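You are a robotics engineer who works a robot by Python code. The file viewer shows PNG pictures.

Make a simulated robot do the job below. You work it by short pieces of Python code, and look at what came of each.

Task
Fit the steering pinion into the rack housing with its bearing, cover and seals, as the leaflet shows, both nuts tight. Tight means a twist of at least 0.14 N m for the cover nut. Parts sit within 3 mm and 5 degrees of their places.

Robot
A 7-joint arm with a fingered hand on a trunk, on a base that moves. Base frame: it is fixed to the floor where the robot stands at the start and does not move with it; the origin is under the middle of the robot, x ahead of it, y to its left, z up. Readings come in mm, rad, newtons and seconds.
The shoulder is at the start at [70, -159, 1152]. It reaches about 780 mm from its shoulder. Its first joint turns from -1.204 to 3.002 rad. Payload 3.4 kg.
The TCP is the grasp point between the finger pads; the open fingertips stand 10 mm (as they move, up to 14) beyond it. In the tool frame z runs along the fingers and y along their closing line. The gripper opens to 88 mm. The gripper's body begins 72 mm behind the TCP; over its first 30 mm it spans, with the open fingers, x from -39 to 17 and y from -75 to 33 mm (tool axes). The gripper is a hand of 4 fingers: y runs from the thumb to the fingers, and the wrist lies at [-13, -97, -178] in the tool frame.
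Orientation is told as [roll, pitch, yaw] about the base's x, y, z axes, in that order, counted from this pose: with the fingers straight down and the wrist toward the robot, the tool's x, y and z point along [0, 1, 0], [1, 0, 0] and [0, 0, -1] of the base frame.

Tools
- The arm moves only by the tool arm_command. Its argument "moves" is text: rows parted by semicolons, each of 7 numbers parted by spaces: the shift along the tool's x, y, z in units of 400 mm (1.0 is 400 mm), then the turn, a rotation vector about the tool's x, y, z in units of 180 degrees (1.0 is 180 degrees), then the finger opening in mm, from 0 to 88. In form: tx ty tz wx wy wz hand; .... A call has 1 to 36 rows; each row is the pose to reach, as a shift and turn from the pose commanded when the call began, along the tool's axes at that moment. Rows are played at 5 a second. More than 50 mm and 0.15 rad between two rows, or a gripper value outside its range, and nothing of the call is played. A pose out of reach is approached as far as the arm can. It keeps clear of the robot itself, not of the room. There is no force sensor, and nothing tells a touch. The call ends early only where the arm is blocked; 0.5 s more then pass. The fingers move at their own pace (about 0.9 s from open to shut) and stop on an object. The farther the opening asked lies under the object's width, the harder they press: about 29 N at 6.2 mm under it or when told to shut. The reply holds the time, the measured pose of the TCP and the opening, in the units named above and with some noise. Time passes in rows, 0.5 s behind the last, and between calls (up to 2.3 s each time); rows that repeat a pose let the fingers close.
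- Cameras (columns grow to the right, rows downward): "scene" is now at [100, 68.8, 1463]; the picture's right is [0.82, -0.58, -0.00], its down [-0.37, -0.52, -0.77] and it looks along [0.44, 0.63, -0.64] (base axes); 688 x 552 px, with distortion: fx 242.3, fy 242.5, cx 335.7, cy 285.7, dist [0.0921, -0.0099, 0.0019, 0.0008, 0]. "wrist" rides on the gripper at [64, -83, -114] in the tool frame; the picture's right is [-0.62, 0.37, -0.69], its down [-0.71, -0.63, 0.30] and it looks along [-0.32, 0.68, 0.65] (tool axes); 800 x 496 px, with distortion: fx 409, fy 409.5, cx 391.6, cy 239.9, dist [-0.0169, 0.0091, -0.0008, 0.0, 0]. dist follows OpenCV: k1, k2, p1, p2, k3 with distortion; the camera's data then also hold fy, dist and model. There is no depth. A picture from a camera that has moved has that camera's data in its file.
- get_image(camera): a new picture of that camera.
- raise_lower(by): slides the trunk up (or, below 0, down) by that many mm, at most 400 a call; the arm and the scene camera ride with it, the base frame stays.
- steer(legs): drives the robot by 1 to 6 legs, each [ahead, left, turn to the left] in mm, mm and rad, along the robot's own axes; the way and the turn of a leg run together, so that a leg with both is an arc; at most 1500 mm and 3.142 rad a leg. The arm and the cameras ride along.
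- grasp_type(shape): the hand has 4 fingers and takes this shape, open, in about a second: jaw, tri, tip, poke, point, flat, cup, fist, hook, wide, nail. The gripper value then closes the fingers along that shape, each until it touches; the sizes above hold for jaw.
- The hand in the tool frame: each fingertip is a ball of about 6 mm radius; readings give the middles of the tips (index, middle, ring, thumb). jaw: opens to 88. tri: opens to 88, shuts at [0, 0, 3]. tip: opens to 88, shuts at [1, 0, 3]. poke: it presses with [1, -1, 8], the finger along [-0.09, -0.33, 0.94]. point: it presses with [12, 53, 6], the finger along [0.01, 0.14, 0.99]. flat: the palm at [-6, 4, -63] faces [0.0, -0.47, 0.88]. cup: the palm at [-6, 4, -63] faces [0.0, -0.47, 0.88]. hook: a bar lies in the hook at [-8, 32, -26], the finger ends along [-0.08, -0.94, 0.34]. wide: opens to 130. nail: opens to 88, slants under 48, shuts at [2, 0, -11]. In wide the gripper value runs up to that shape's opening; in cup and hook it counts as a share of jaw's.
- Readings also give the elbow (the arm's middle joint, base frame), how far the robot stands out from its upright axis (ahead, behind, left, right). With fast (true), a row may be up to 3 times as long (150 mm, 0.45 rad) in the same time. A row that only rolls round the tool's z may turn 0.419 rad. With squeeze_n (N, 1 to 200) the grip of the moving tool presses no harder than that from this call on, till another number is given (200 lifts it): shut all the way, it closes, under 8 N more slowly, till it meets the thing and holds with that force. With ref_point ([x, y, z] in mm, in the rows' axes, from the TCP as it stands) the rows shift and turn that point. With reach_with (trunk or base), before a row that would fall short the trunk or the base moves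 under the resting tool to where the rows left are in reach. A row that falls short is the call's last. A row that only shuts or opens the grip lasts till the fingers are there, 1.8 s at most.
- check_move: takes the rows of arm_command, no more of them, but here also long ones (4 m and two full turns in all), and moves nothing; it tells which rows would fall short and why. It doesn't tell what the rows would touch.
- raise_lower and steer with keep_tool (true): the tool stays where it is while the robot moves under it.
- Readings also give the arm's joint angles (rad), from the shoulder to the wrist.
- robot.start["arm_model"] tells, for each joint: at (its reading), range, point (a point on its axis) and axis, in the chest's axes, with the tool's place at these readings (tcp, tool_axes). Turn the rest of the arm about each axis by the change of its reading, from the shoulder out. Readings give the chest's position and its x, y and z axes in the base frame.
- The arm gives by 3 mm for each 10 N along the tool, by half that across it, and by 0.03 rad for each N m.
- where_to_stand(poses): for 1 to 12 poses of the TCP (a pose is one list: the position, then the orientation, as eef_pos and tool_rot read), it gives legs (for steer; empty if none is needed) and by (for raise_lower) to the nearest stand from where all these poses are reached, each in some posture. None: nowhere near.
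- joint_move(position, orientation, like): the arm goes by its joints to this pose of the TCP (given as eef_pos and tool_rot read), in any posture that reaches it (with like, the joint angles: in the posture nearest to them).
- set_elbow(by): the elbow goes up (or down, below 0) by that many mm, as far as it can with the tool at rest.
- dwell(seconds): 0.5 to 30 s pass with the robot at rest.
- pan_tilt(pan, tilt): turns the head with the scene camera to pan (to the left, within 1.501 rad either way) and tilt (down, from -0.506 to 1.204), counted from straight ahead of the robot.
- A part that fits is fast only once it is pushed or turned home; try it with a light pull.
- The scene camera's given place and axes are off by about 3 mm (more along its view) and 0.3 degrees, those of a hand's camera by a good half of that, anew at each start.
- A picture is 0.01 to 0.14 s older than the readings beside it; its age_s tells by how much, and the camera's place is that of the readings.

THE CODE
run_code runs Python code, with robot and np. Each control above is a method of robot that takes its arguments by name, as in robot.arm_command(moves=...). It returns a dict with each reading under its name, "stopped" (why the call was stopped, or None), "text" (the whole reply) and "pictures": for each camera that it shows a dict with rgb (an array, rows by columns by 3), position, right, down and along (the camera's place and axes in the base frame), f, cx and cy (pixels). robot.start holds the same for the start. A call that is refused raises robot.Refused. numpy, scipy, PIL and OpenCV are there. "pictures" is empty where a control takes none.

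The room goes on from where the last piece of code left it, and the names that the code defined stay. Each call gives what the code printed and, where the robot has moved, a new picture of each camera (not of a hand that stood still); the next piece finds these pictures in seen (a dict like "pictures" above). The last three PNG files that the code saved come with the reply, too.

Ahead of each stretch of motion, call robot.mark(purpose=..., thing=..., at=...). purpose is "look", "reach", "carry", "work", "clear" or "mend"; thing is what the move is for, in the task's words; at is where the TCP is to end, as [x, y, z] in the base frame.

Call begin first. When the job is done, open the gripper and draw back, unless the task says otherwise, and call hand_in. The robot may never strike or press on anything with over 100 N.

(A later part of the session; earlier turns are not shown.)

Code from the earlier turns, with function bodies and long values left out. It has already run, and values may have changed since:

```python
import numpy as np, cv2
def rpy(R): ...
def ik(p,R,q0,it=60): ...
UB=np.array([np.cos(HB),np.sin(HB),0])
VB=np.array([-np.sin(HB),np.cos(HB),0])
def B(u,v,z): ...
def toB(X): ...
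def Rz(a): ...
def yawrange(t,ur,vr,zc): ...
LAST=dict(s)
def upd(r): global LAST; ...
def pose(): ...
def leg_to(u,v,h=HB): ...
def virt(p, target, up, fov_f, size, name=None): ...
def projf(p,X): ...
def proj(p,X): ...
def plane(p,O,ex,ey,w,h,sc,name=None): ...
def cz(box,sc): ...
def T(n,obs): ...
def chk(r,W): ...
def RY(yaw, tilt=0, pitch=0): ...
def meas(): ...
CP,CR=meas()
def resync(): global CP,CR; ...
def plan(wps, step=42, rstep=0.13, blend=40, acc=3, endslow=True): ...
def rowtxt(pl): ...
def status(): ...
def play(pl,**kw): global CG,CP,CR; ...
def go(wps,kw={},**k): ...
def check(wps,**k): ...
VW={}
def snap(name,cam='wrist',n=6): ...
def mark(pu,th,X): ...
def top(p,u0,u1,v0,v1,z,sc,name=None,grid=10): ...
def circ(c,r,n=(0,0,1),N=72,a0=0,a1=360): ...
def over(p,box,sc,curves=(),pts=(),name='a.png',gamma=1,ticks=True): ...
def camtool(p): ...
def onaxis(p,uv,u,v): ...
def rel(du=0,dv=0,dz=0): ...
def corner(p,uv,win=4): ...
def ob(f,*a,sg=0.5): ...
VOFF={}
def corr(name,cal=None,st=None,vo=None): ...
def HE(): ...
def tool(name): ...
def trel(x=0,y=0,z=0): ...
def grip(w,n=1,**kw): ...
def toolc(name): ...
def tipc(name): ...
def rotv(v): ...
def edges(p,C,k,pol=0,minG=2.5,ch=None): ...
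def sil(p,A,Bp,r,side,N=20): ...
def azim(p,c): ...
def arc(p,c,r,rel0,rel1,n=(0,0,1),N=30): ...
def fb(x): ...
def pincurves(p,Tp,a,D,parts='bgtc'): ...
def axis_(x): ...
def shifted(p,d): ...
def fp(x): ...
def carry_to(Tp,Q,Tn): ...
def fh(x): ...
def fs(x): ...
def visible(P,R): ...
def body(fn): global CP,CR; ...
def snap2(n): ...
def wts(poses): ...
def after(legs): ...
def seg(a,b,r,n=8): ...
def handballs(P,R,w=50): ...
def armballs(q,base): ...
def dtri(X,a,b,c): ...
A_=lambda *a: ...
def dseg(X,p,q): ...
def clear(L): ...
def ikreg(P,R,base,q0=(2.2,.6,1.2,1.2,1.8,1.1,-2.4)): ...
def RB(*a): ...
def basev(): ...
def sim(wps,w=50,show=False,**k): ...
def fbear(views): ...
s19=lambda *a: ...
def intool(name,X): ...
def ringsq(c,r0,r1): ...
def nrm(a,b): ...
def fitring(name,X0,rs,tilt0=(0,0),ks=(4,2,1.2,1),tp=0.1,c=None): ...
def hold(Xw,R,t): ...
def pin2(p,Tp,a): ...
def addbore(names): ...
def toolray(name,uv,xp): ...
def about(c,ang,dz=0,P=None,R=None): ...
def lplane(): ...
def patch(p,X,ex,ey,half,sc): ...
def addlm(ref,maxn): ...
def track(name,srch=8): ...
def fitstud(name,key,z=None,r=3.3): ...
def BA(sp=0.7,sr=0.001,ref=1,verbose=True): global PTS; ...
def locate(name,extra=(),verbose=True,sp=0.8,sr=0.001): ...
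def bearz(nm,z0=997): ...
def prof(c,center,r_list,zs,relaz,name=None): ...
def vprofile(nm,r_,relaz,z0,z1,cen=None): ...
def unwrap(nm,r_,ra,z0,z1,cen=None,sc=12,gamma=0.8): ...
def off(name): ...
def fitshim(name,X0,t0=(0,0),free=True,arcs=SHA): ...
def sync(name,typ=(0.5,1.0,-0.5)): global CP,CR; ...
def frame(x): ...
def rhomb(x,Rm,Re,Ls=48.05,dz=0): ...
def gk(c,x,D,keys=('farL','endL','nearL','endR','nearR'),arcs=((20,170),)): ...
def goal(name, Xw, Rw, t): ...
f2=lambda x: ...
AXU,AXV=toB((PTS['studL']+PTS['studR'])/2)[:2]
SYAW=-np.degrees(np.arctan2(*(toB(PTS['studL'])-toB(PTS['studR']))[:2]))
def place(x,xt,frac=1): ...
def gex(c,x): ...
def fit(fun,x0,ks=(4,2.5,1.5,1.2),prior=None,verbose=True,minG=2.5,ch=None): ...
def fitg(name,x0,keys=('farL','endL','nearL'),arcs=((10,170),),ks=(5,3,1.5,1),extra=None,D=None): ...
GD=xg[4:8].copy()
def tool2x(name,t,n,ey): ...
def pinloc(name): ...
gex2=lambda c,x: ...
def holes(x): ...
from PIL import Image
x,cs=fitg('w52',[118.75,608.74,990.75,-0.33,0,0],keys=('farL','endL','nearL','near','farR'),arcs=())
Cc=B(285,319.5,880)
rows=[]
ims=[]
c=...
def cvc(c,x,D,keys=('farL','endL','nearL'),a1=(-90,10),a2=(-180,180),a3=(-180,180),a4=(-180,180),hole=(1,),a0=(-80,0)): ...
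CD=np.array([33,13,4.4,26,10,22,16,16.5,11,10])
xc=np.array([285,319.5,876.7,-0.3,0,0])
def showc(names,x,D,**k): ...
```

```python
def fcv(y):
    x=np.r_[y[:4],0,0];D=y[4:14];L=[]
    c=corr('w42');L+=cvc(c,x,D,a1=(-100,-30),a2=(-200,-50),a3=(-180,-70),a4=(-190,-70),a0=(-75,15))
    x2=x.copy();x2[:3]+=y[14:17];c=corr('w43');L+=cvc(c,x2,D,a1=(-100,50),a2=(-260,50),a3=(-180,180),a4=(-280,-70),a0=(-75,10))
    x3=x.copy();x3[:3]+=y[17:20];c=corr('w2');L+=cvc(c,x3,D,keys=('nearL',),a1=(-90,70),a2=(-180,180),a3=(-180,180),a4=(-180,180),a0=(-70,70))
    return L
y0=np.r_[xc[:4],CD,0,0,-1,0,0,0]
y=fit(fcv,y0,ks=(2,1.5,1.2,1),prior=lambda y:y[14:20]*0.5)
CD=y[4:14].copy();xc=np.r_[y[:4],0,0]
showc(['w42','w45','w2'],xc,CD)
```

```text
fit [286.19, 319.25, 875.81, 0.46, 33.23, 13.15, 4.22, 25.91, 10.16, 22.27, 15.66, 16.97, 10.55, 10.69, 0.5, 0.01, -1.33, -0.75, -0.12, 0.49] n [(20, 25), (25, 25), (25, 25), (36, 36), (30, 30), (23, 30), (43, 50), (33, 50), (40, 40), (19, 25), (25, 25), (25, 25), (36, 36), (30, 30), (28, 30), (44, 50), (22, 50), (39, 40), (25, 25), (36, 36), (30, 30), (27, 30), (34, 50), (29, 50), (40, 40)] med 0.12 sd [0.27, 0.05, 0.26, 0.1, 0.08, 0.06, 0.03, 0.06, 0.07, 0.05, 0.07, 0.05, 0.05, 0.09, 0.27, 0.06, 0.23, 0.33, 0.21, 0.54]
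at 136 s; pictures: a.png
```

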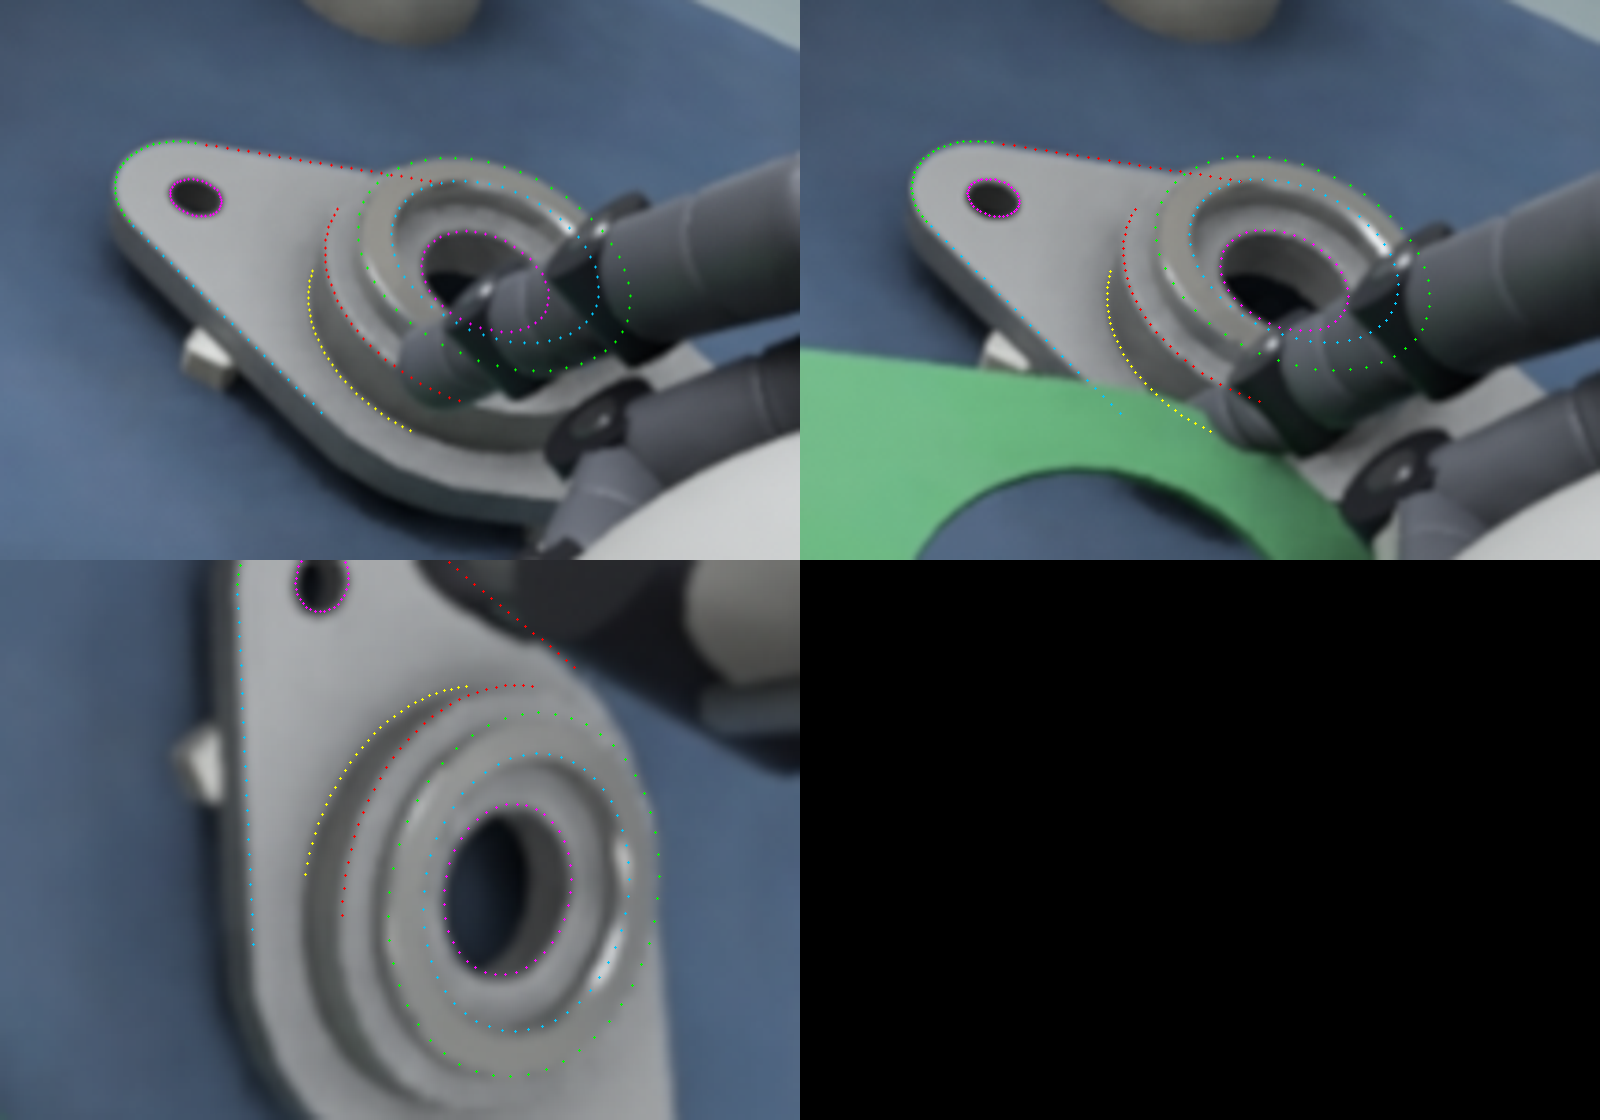

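```python
Rg=RY(0,28)
Xg=B(285.6,319.3,876.0+7.0)
Pg=hold(Xg,Rg,np.array([0,0,2.5]))
print(toB(Pg))
wp=[(B(170,480,1050),Rg,76),(B(270,340,975),Rg,72),(Pg+[0,0,35],Rg,72)]
check(wp,step=40,blend=50);sim(wp,step=40,blend=50)
check(wp+[(Pg,)],step=40,blend=50)
```

```text
[285.6  318.13 885.21]
11 rows: every row is in reach
fingertips at the last pose, as now bent (base frame): [[712.0, 479.0, 918.0], [675.0, 437.0, 952.0], [678.0, 421.0, 952.0], [626.0, 446.0, 918.0]]
min clear arm(leaf,obj) hand(leaf,obj) armz [204 144  45  23 158] ikerr 0 q [ 2.1   0.88  0.55  1.71  1.61  0.18 -2.12]
12 rows: every row is in reach
fingertips at the last pose, as now bent (base frame): [[712.0, 479.0, 883.0], [675.0, 437.0, 917.0], [678.0, 421.0, 917.0], [626.0, 446.0, 883.0]]
at 136 s; pictures: scene, wrist
```

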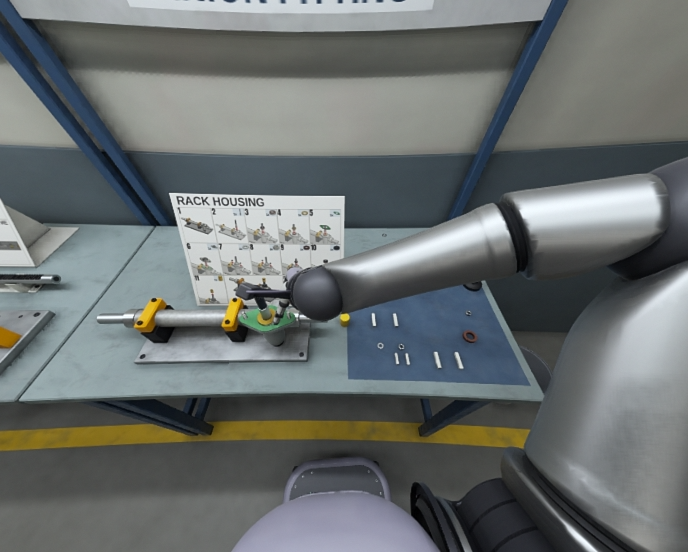

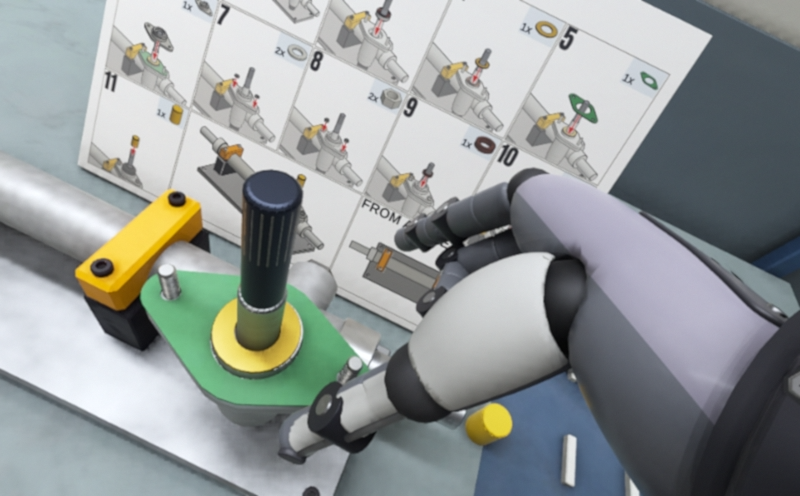

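```python
mark('reach','cover',Pg)
go(wp,step=40,blend=50)
snap2('53');locate('w53');print('off',toB(toolc('w53')[0])-toB(CP))
c=corr('w53')
fc=lambda x:cvc(c,x,CD,a1=(-100,10),a2=(-200,0),a3=(-200,0),a4=(-200,-60),a0=(-75,10))
over(c,(150,180,550,460),3.5,[q[1] for q in fc(xc)]+tipc('w53'))
```

```text
t 138.5 tcp [287.86 319.66 919.4 ] meas-cmd [ 2.26  1.53 -0.81] rot [0.0056, -0.0054, 0.003] w 72.4 q [2.103, 0.876, 0.545, 1.717, 1.571, 0.169, -2.075] chest z 1156.6
Traceback (most recent call last):
  File "code107", line 3, in <module>
    snap2('53');locate('w53');print('off',toB(toolc('w53')[0])-toB(CP))
                ~~~~~~^^^^^^^
  File "code65", line 6, in locate
    r=least_squares(f,np.zeros(6),x_scale=[1,1,1,.001,.001,.001],loss='soft_l1',f_scale=2);VOFF[name]=r.x
  File "code65", line 5, in <lambda>
    f=lambda x:np.r_[((projf(corr(name,vo=x),X)-uv)/sg).ravel(),x/np.array([sp]*3+[sr]*3)]
                       ~~~~~^^^^^^^^^^^^^^^^^^^
  File "code6", line 14, in projf
    Y=(X-np.array(p['position']))@Rc(p);x=Y[...,0]/Y[...,2];y=Y[...,1]/Y[...,2];k1,k2,p1,p2,k3=p['dist'];r2=x*x+y*y;f=1+k1*r2+k2*r2*r2+k3*r2**3
       ~^~~~~~~~~~~~~~~~~~~~~~~~
ValueError: operands could not be broadcast together with shapes (0,) (3,)
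at 139 s; pictures: scene, wrist
```

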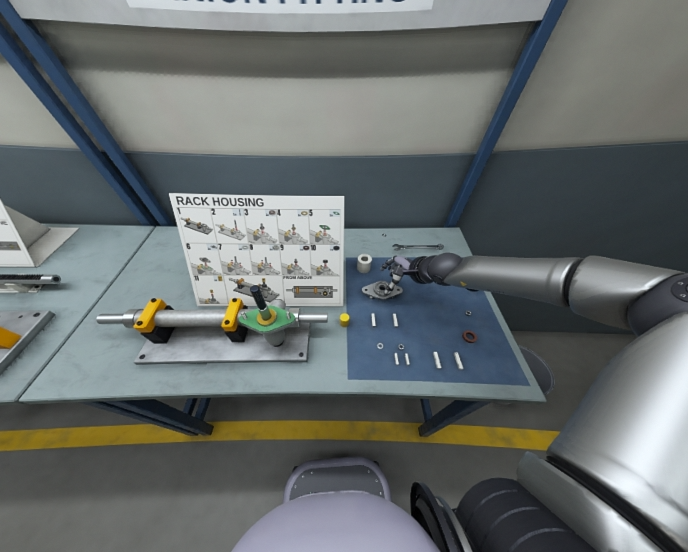

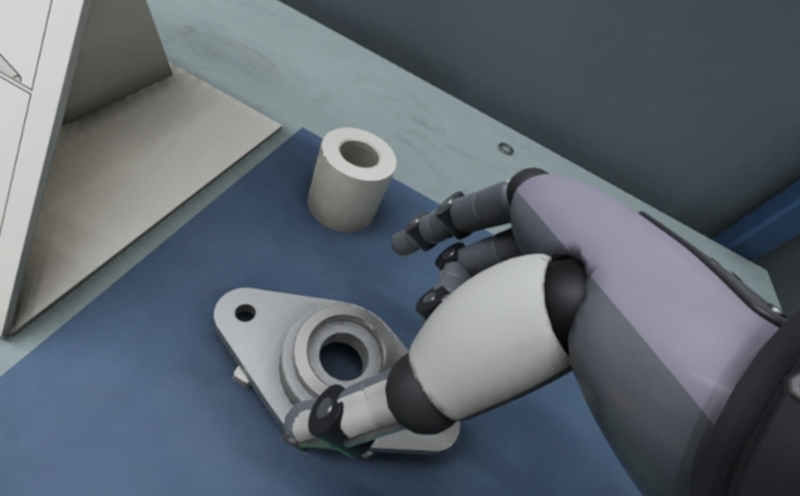

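```python
c=corr('w53');print('off',toB(toolc('w53')[0])-toB(CP))
def fitc(name,x0,ks=(4,2.5,1.5,1),tp=0.0,D=None,show=(190,220,490,480),extra=None,**k):
    c=corr(name);kk=dict(a1=(-100,-10),a2=(-230,-20),a3=(-230,-20),a4=(-280,0),a0=(-75,-15));kk.update(k)
    f=lambda x:cvc(c,x,CD if D is None else D,**kk)+(extra(c,x) if extra else [])
    x=fit(f,x0,ks=ks,prior=lambda y:(y[4:6]-np.array(x0[4:6]))*tp);P,R=toolc(name);O,ex,ey,n=frame(x)
    print('in tool',R.T@(O-P),'n',(R.T@n).round(3).tolist(),'ey',(R.T@ey).round(3).tolist())
    if show: over(c,show,min(1400/(show[2]-show[0]),1100/(show[3]-show[1])),[q[1] for q in f(x)]+tipc(name))
    return x
x53=fitc('w53',xc,tp=1)
```

```text
off [ 2.87 -0.05 -1.19]
fit [286.04, 317.99, 875.49, 0.1, 0.64, 0.43] n [(25, 25), (25, 25), (25, 25), (36, 36), (24, 30), (29, 30), (3, 50), (44, 50), (35, 40)] med 0.14 sd [0.12, 0.05, 0.23, 0.1, 0.32, 0.23]
in tool [-20.54  -2.8   38.35] n [0.474, 0.015, -0.88] ey [0.88, 0.0, 0.474]
at 139 s; pictures: a.png
```

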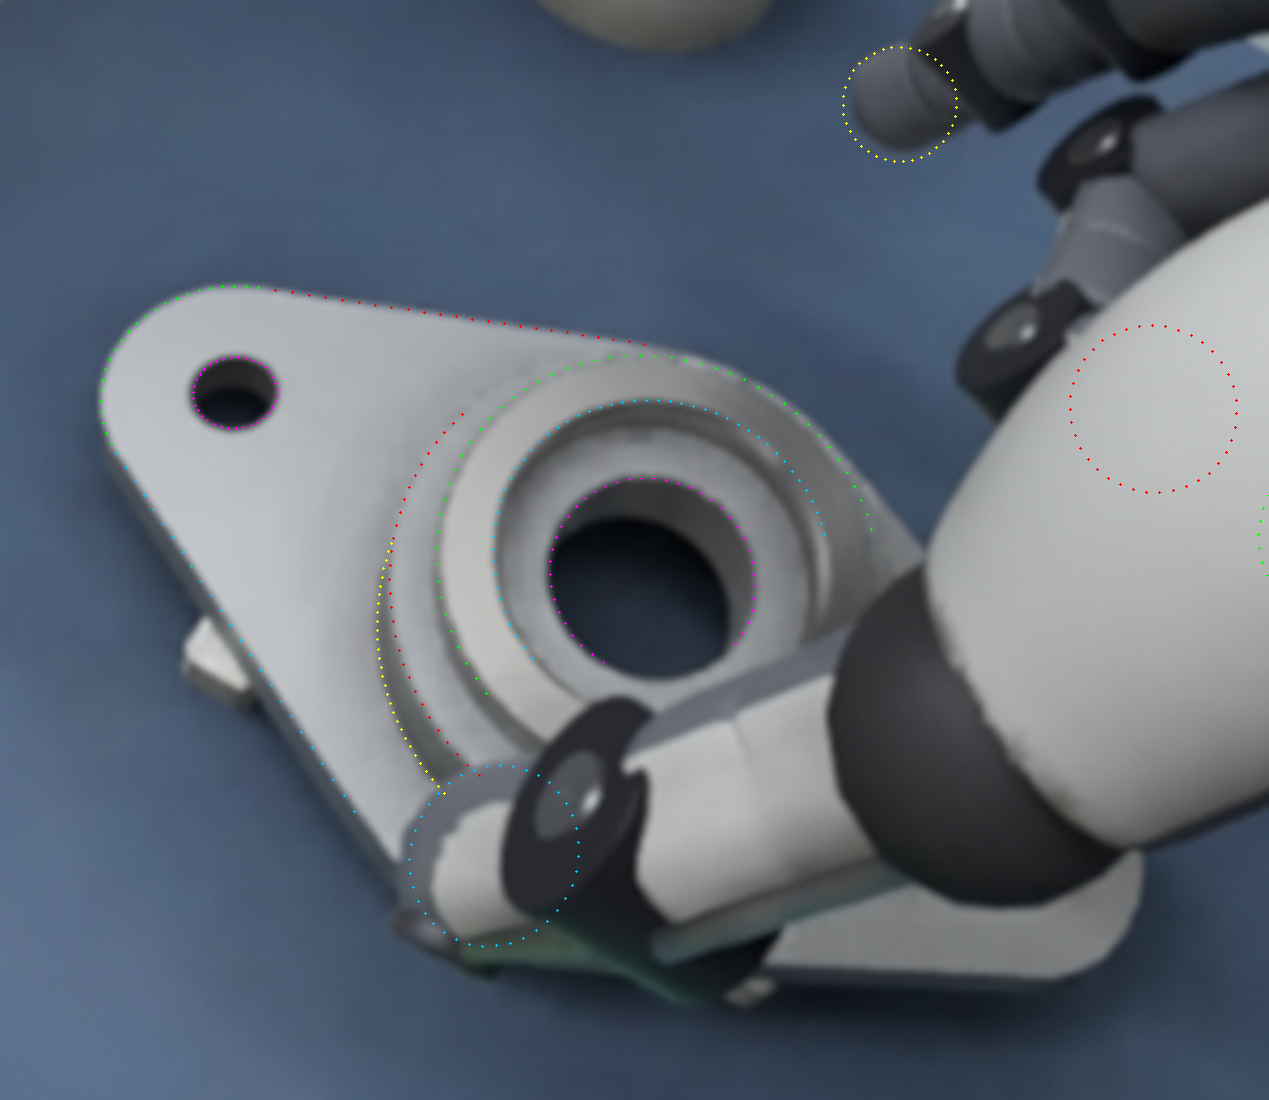

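```python
d=np.array([-20.54,-2.8,38.35])+7.3*np.array([0.474,0.015,-0.88])-[0,0,2.5]
Pg=trel(*d);print(toB(Pg))
mark('reach','cover',Pg)
go([(Pg+[0,0,12],None,68),(Pg,None,64)],step=14,blend=5)
snap2('54');x54=fitc('w54',x53,tp=1,show=(160,160,500,460))
print(LAST['fingertips'])
```

```text
[282.91 316.86 886.21]
t 140.0 tcp [284.41 317.85 885.5 ] meas-cmd [ 1.5   0.99 -0.71] rot [0.0056, -0.0054, 0.003] w 66.6 q [1.972, 0.89, 0.604, 1.686, 1.283, 0.141, -1.845] chest z 1156.6
fit [285.08, 319.45, 877.13, 0.01, 0.86, 0.86] n [(22, 25), (25, 25), (24, 25), (33, 36), (28, 30), (28, 30), (27, 50), (49, 50), (31, 40)] med 0.19 sd [0.11, 0.04, 0.15, 0.09, 0.25, 0.16]
in tool [-3.04  0.18  8.09] n [0.477, 0.015, -0.879] ey [0.879, 0.002, 0.478]
[[-0.2, 37.5, 4.0], [-7.6, -3.7, -39.2], [-21.0, -5.9, -46.3], [-0.3, -38.3, 3.2]]
at 140 s; pictures: scene, wrist, a.png
```

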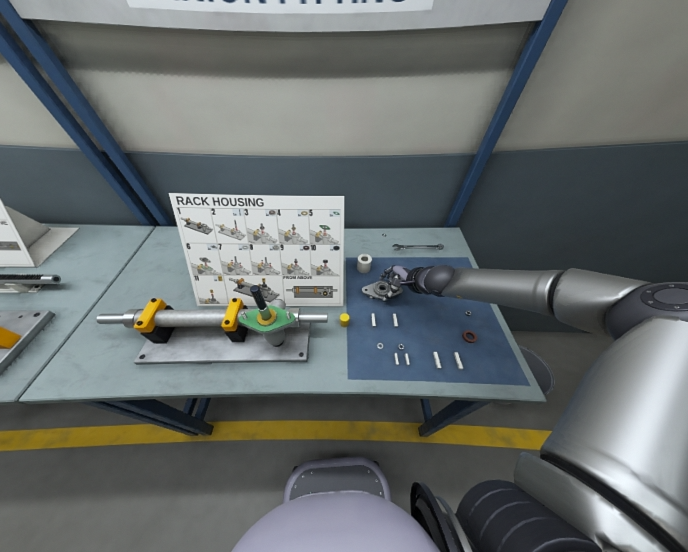

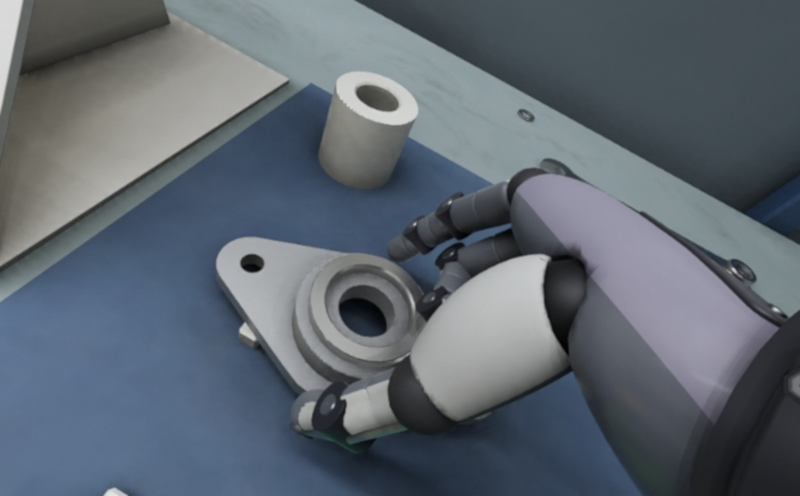

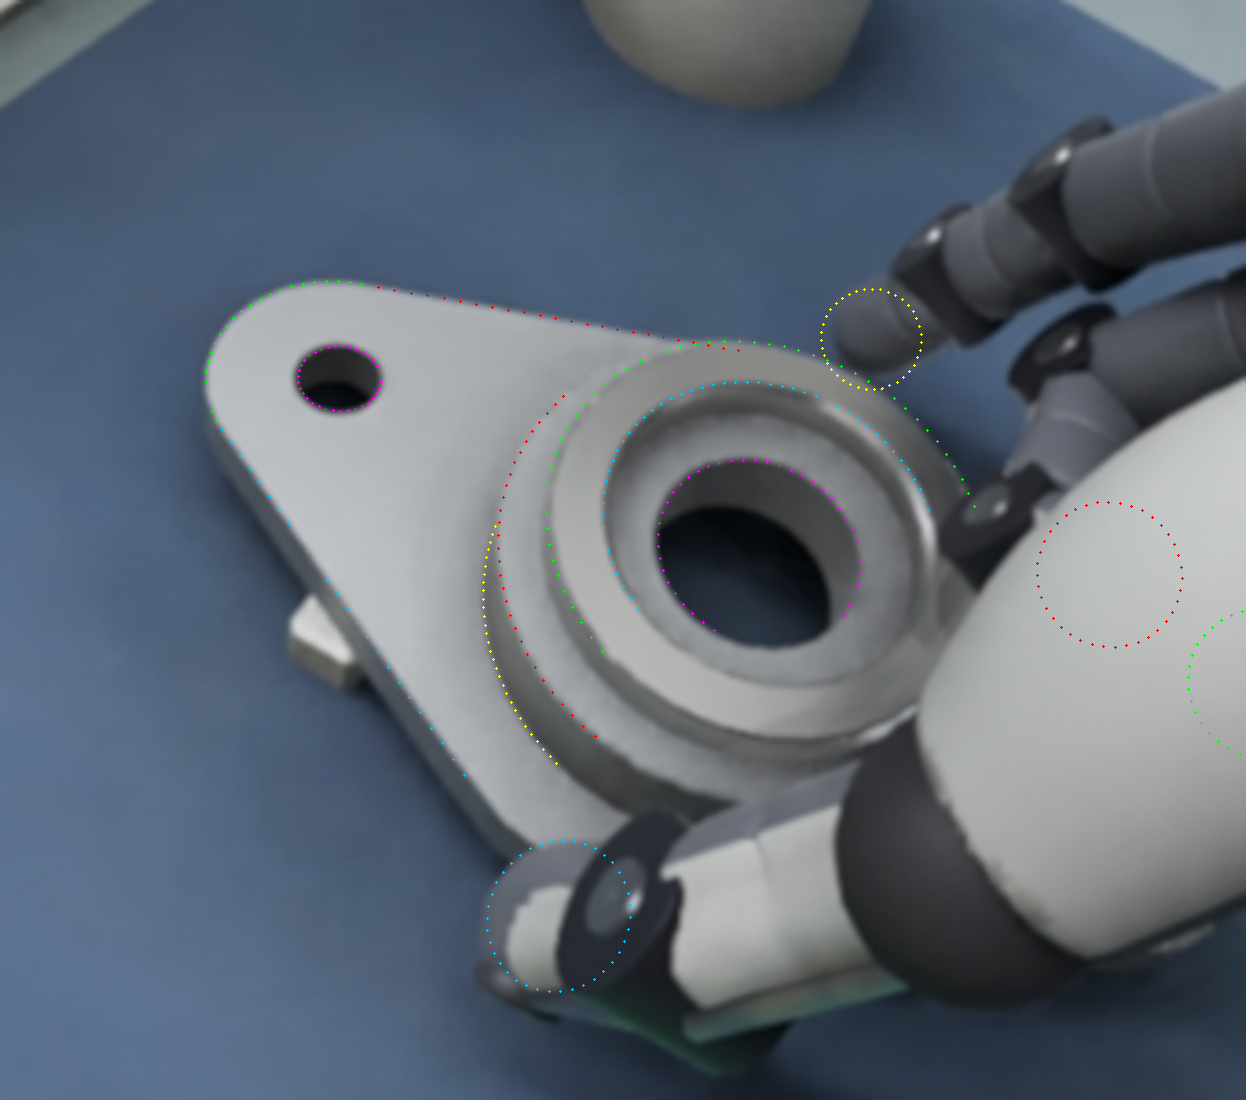

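```python
P1=rel(0,0,1.0)
play([(P1,CR.copy(),60),(P1,CR.copy(),0)],squeeze_n=22)
print(LAST['fingertips'])
snap2('55');x55=fitc('w55',x54,tp=0.3,show=(160,160,500,460),a0=(-75,-30),a1=(-100,-30))
```

```text
t 142.0 tcp [285.43 318.   887.1 ] meas-cmd [ 2.52  1.14 -0.11] rot [0.0063, -0.0073, 0.003] w 40.6 q [1.981, 0.887, 0.597, 1.686, 1.293, 0.138, -1.852] chest z 1156.6
[[-1.0, 29.1, 3.4], [-7.2, -2.7, -46.0], [-21.5, -6.7, -51.6], [0.2, -27.9, 2.4]]
fit [285.73, 320.26, 876.93, -0.79, 1.47, 0.66] n [(21, 25), (25, 25), (24, 25), (31, 36), (25, 30), (26, 30), (19, 50), (49, 50), (27, 40)] med 0.13 sd [0.11, 0.04, 0.14, 0.09, 0.27, 0.15]
in tool [-3.15  0.76  9.7 ] n [0.478, 0.024, -0.878] ey [0.878, 0.015, 0.478]
at 142 s; pictures: scene, wrist, a.png
```

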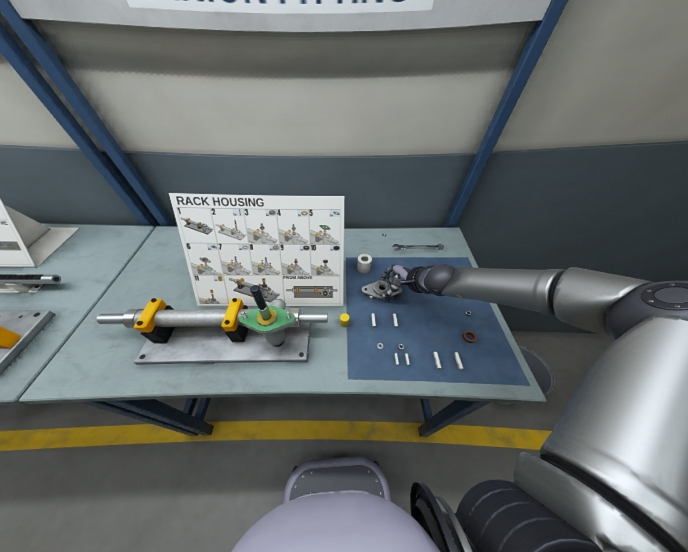

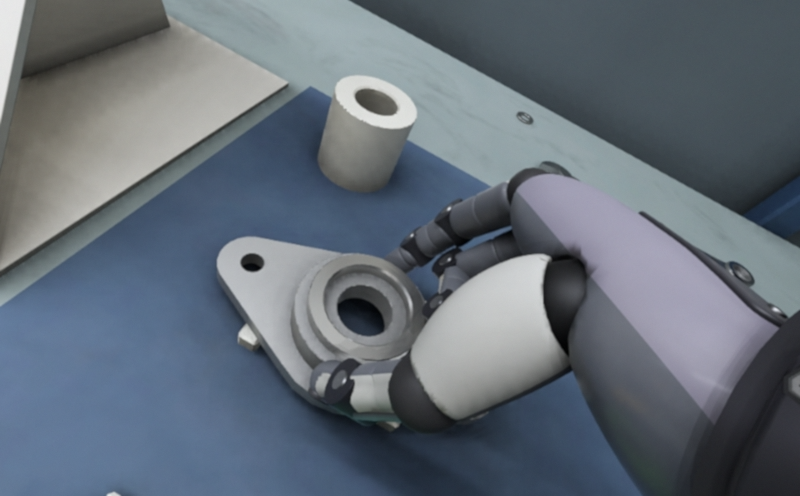

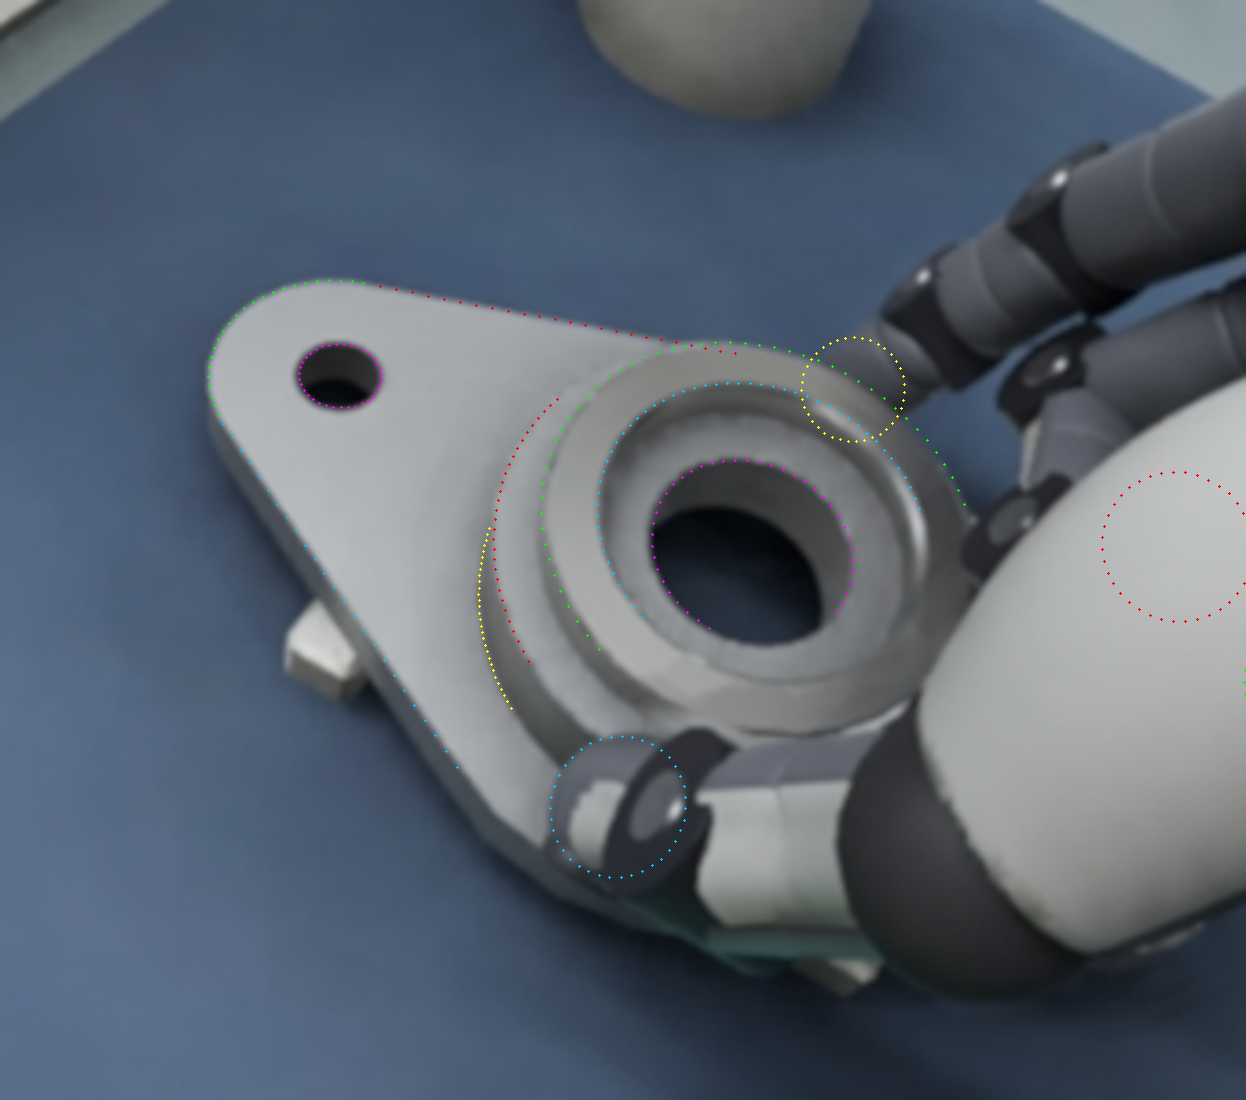

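```python
Xover=B(AXU,AXV,1125)
mark('carry','cover',B(AXU,AXV,1008))
go([(rel(0,0,35),)],step=14)
print(LAST['fingertips'])
snap2('56');x56=fitc('w56',tool2x('w56',[-3.15,0.76,9.7],[0.478,0.024,-0.878],[0.878,0.015,0.478]),tp=0.1,show=(160,160,500,460),a0=(-75,-30),a1=(-100,-30))
```

```text
t 143.7 tcp [285.27 319.02 920.8 ] meas-cmd [ 2.36  2.16 -1.41] rot [0.0056, -0.0054, 0.003] w 41.8 q [2.112, 0.897, 0.555, 1.735, 1.543, 0.19, -2.059] chest z 1154.2
[[2.8, 29.6, 3.4], [-6.9, -2.0, -48.8], [-21.6, -3.7, -54.9], [-0.5, -27.8, 1.6]]
fit [285.32, 320.02, 911.91, 3.78, -1.23, 0.67] n [(23, 25), (25, 25), (24, 25), (26, 36), (26, 30), (29, 30), (21, 50), (49, 50), (25, 40)] med 0.19 sd [0.12, 0.05, 0.17, 0.1, 0.28, 0.17]
in tool [-1.65  0.98 10.11] n [0.477, -0.005, -0.879] ey [0.877, -0.063, 0.476]
at 144 s; pictures: scene, wrist, a.png
```

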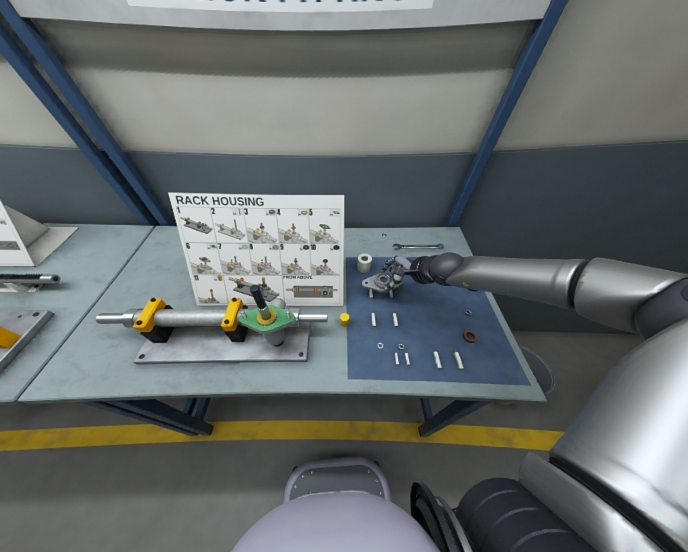

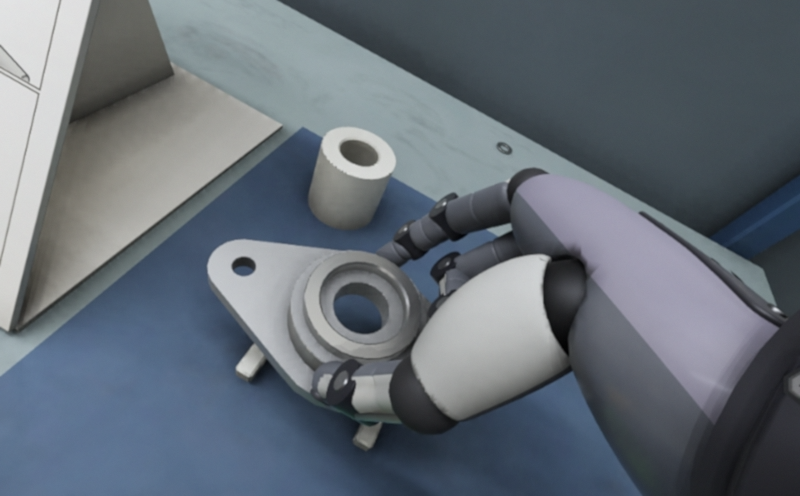

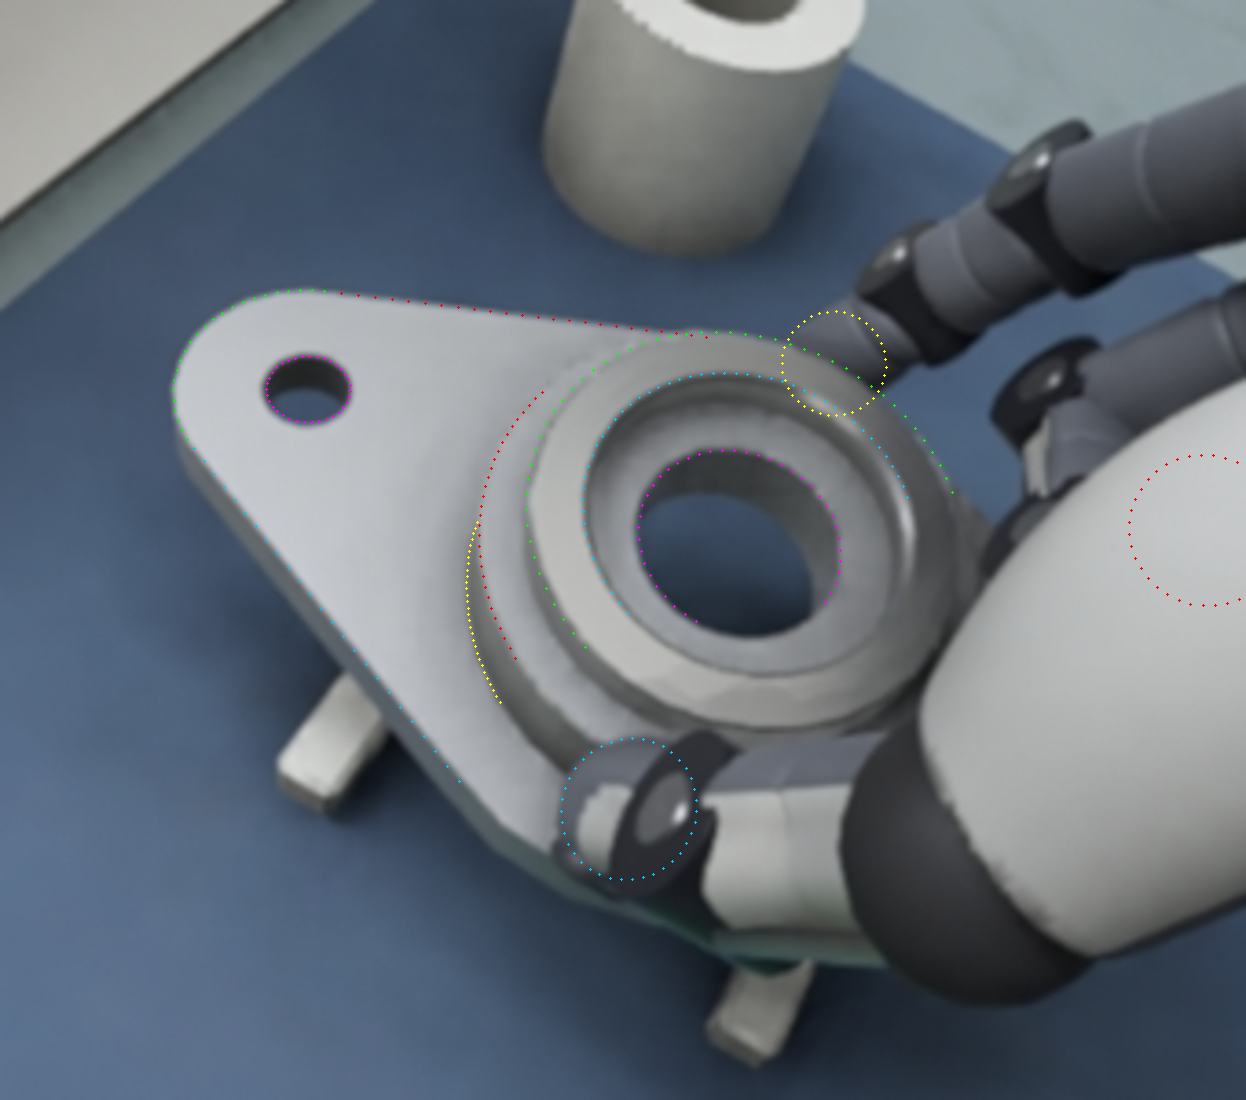

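```python
xt=np.array([AXU,AXV,1120,SYAW,0,0])
Pn,Rn=place(x56,xt);Pn=Pn+B(0.8,0,0)-B(0,0,0)
print(toB(Pn))
wp=[(B(255,350,1010),None),(B(170,480,1135),Rn),(Pn+[0,0,3]-20*VB,Rn),(Pn,Rn)]
check(wp,step=35,blend=50);sim(wp,step=35,blend=50)
```

```text
[ 117.04  605.68 1130.3 ]
15 rows: every row is in reach
fingertips at the last pose, as now bent (base frame): [[437.0, 684.0, 1127.0], [417.0, 642.0, 1170.0], [420.0, 627.0, 1168.0], [383.0, 663.0, 1128.0]]
min clear arm(leaf,obj) hand(leaf,obj) armz [208 156  84  17 170] ikerr 0 q [ 2.67  0.26  1.03  2.08  1.64  0.72 -1.  ]
at 144 s; pictures: scene, wrist
```

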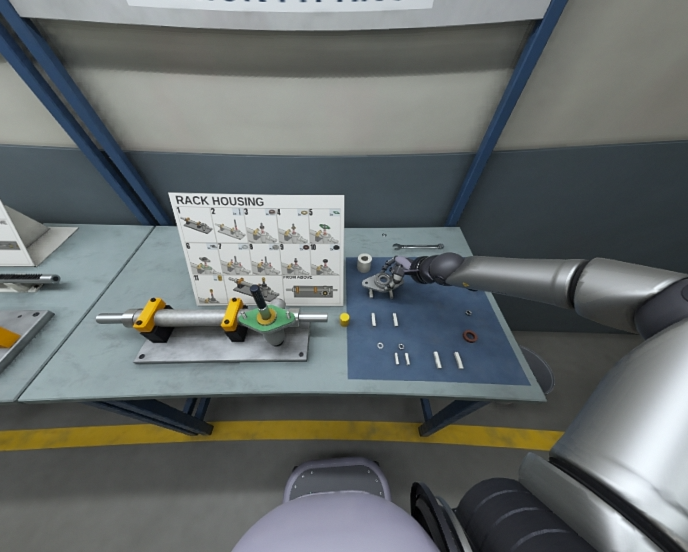

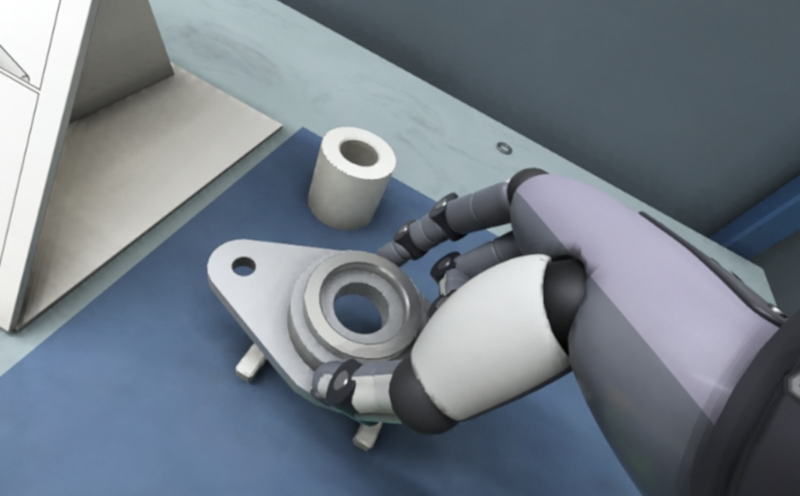

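```python
wp=[(B(255,350,1010),None),(B(170,480,1140),Rn),(Pn+[0,0,6]-20*VB,Rn),(Pn,Rn)]
go(wp,step=35,blend=50)
print(LAST['fingertips'])
snap2('57');locate('w57');print('off',toB(toolc('w57')[0])-toB(CP))
x57=fitc('w57',tool2x('w57',[-1.65,0.98,10.11],[0.477,-0.005,-0.879],[0.877,-0.063,0.476]),tp=0.1,show=(160,160,500,460),a0=(-75,-30),a1=(-100,-30))
```

```text
t 147.2 tcp [ 116.12  606.35 1129.4 ] meas-cmd [-0.92  0.67 -0.9 ] rot [0.003, -0.0046, 0.0005] w 39.9 q [2.648, 0.264, 1.037, 2.086, 1.604, 0.733, -0.977] chest z 1157.0
[[-1.4, 29.1, 3.1], [-6.9, -2.0, -48.8], [-21.6, -3.7, -54.9], [-1.5, -26.9, 2.2]]
locate w57 40 rms 0.86 [-0.5769, 0.5441, -0.679, -0.002, 0.0004, -0.0009]
off [-0.24  0.51 -0.83]
fit [117.98, 607.32, 1118.2, -3.82, 3.24, 4.91] n [(20, 25), (20, 25), (25, 25), (24, 36), (26, 30), (27, 30), (30, 50), (44, 50), (26, 40)] med 0.22 sd [0.13, 0.04, 0.18, 0.11, 0.33, 0.19]
in tool [-4.3   1.19 10.49] n [0.52, 0.021, -0.854] ey [0.854, -0.004, 0.52]
at 147 s; pictures: scene, wrist, a.png
```

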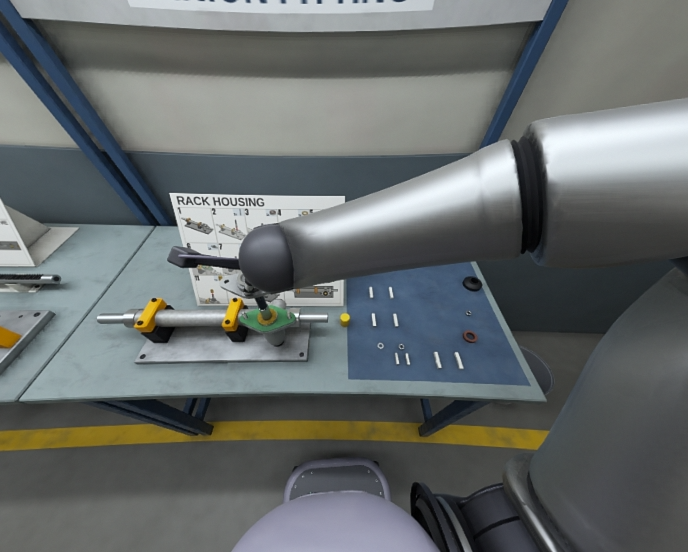

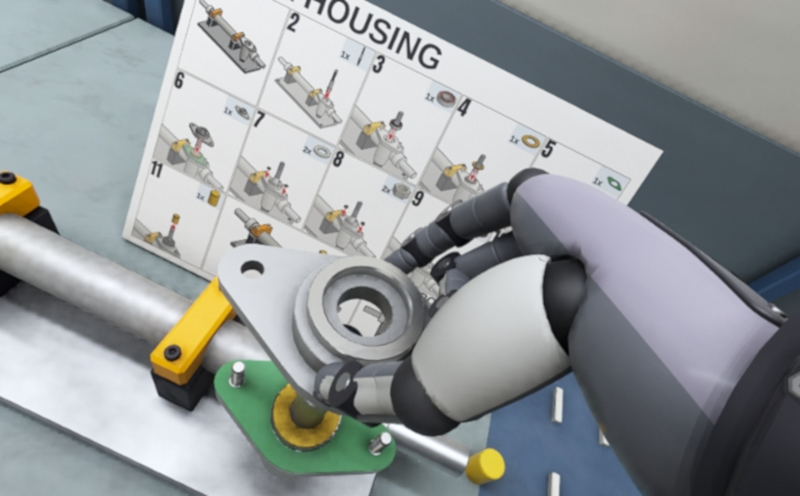

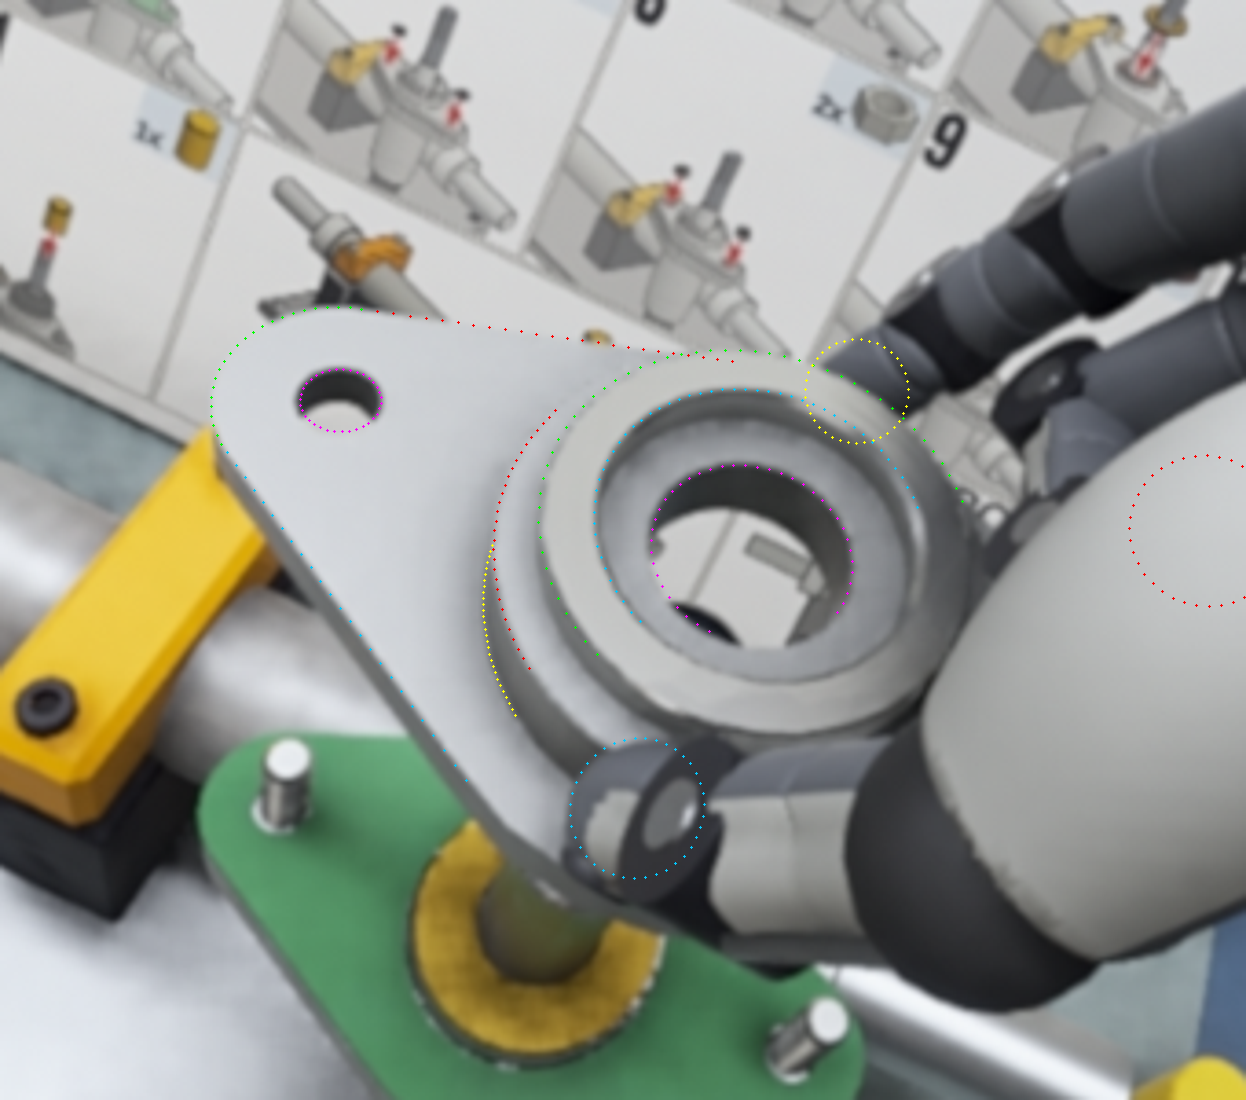

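```python
def studs(name,show=True,names=('studL','studR')):
    c=corr(name);out=[]
    for s in names:
        X=PTS[s];uv=proj(c,X)[0]
        f=lambda y:[(c,arc(c,X+y[0]*UB+y[1]*VB,y[2],60,300),0)]
        y=fit(f,[0,0,3.3],ks=(2.5,1.5,1),verbose=False,prior=lambda y:(y[2]-3.4)*1.0);print(s,y);out.append((s,proj(c,X+y[0]*UB+y[1]*VB)[0],0.3))
    return out
ex=studs('w57')
c=corr('w57')
over(c,(200,270,420,480),5,[circ(PTS['studL'],3.5),circ(PTS['studR'],3.5),circ(B(AXU,AXV,1098.4),8),circ(B(AXU,AXV,998),20.5),circ(B(AXU,AXV,998),10)])
```

```text
studL [0.52 0.03 3.1 ]
studR [ 0.52 -0.02  3.16]
at 147 s; pictures: a.png
```

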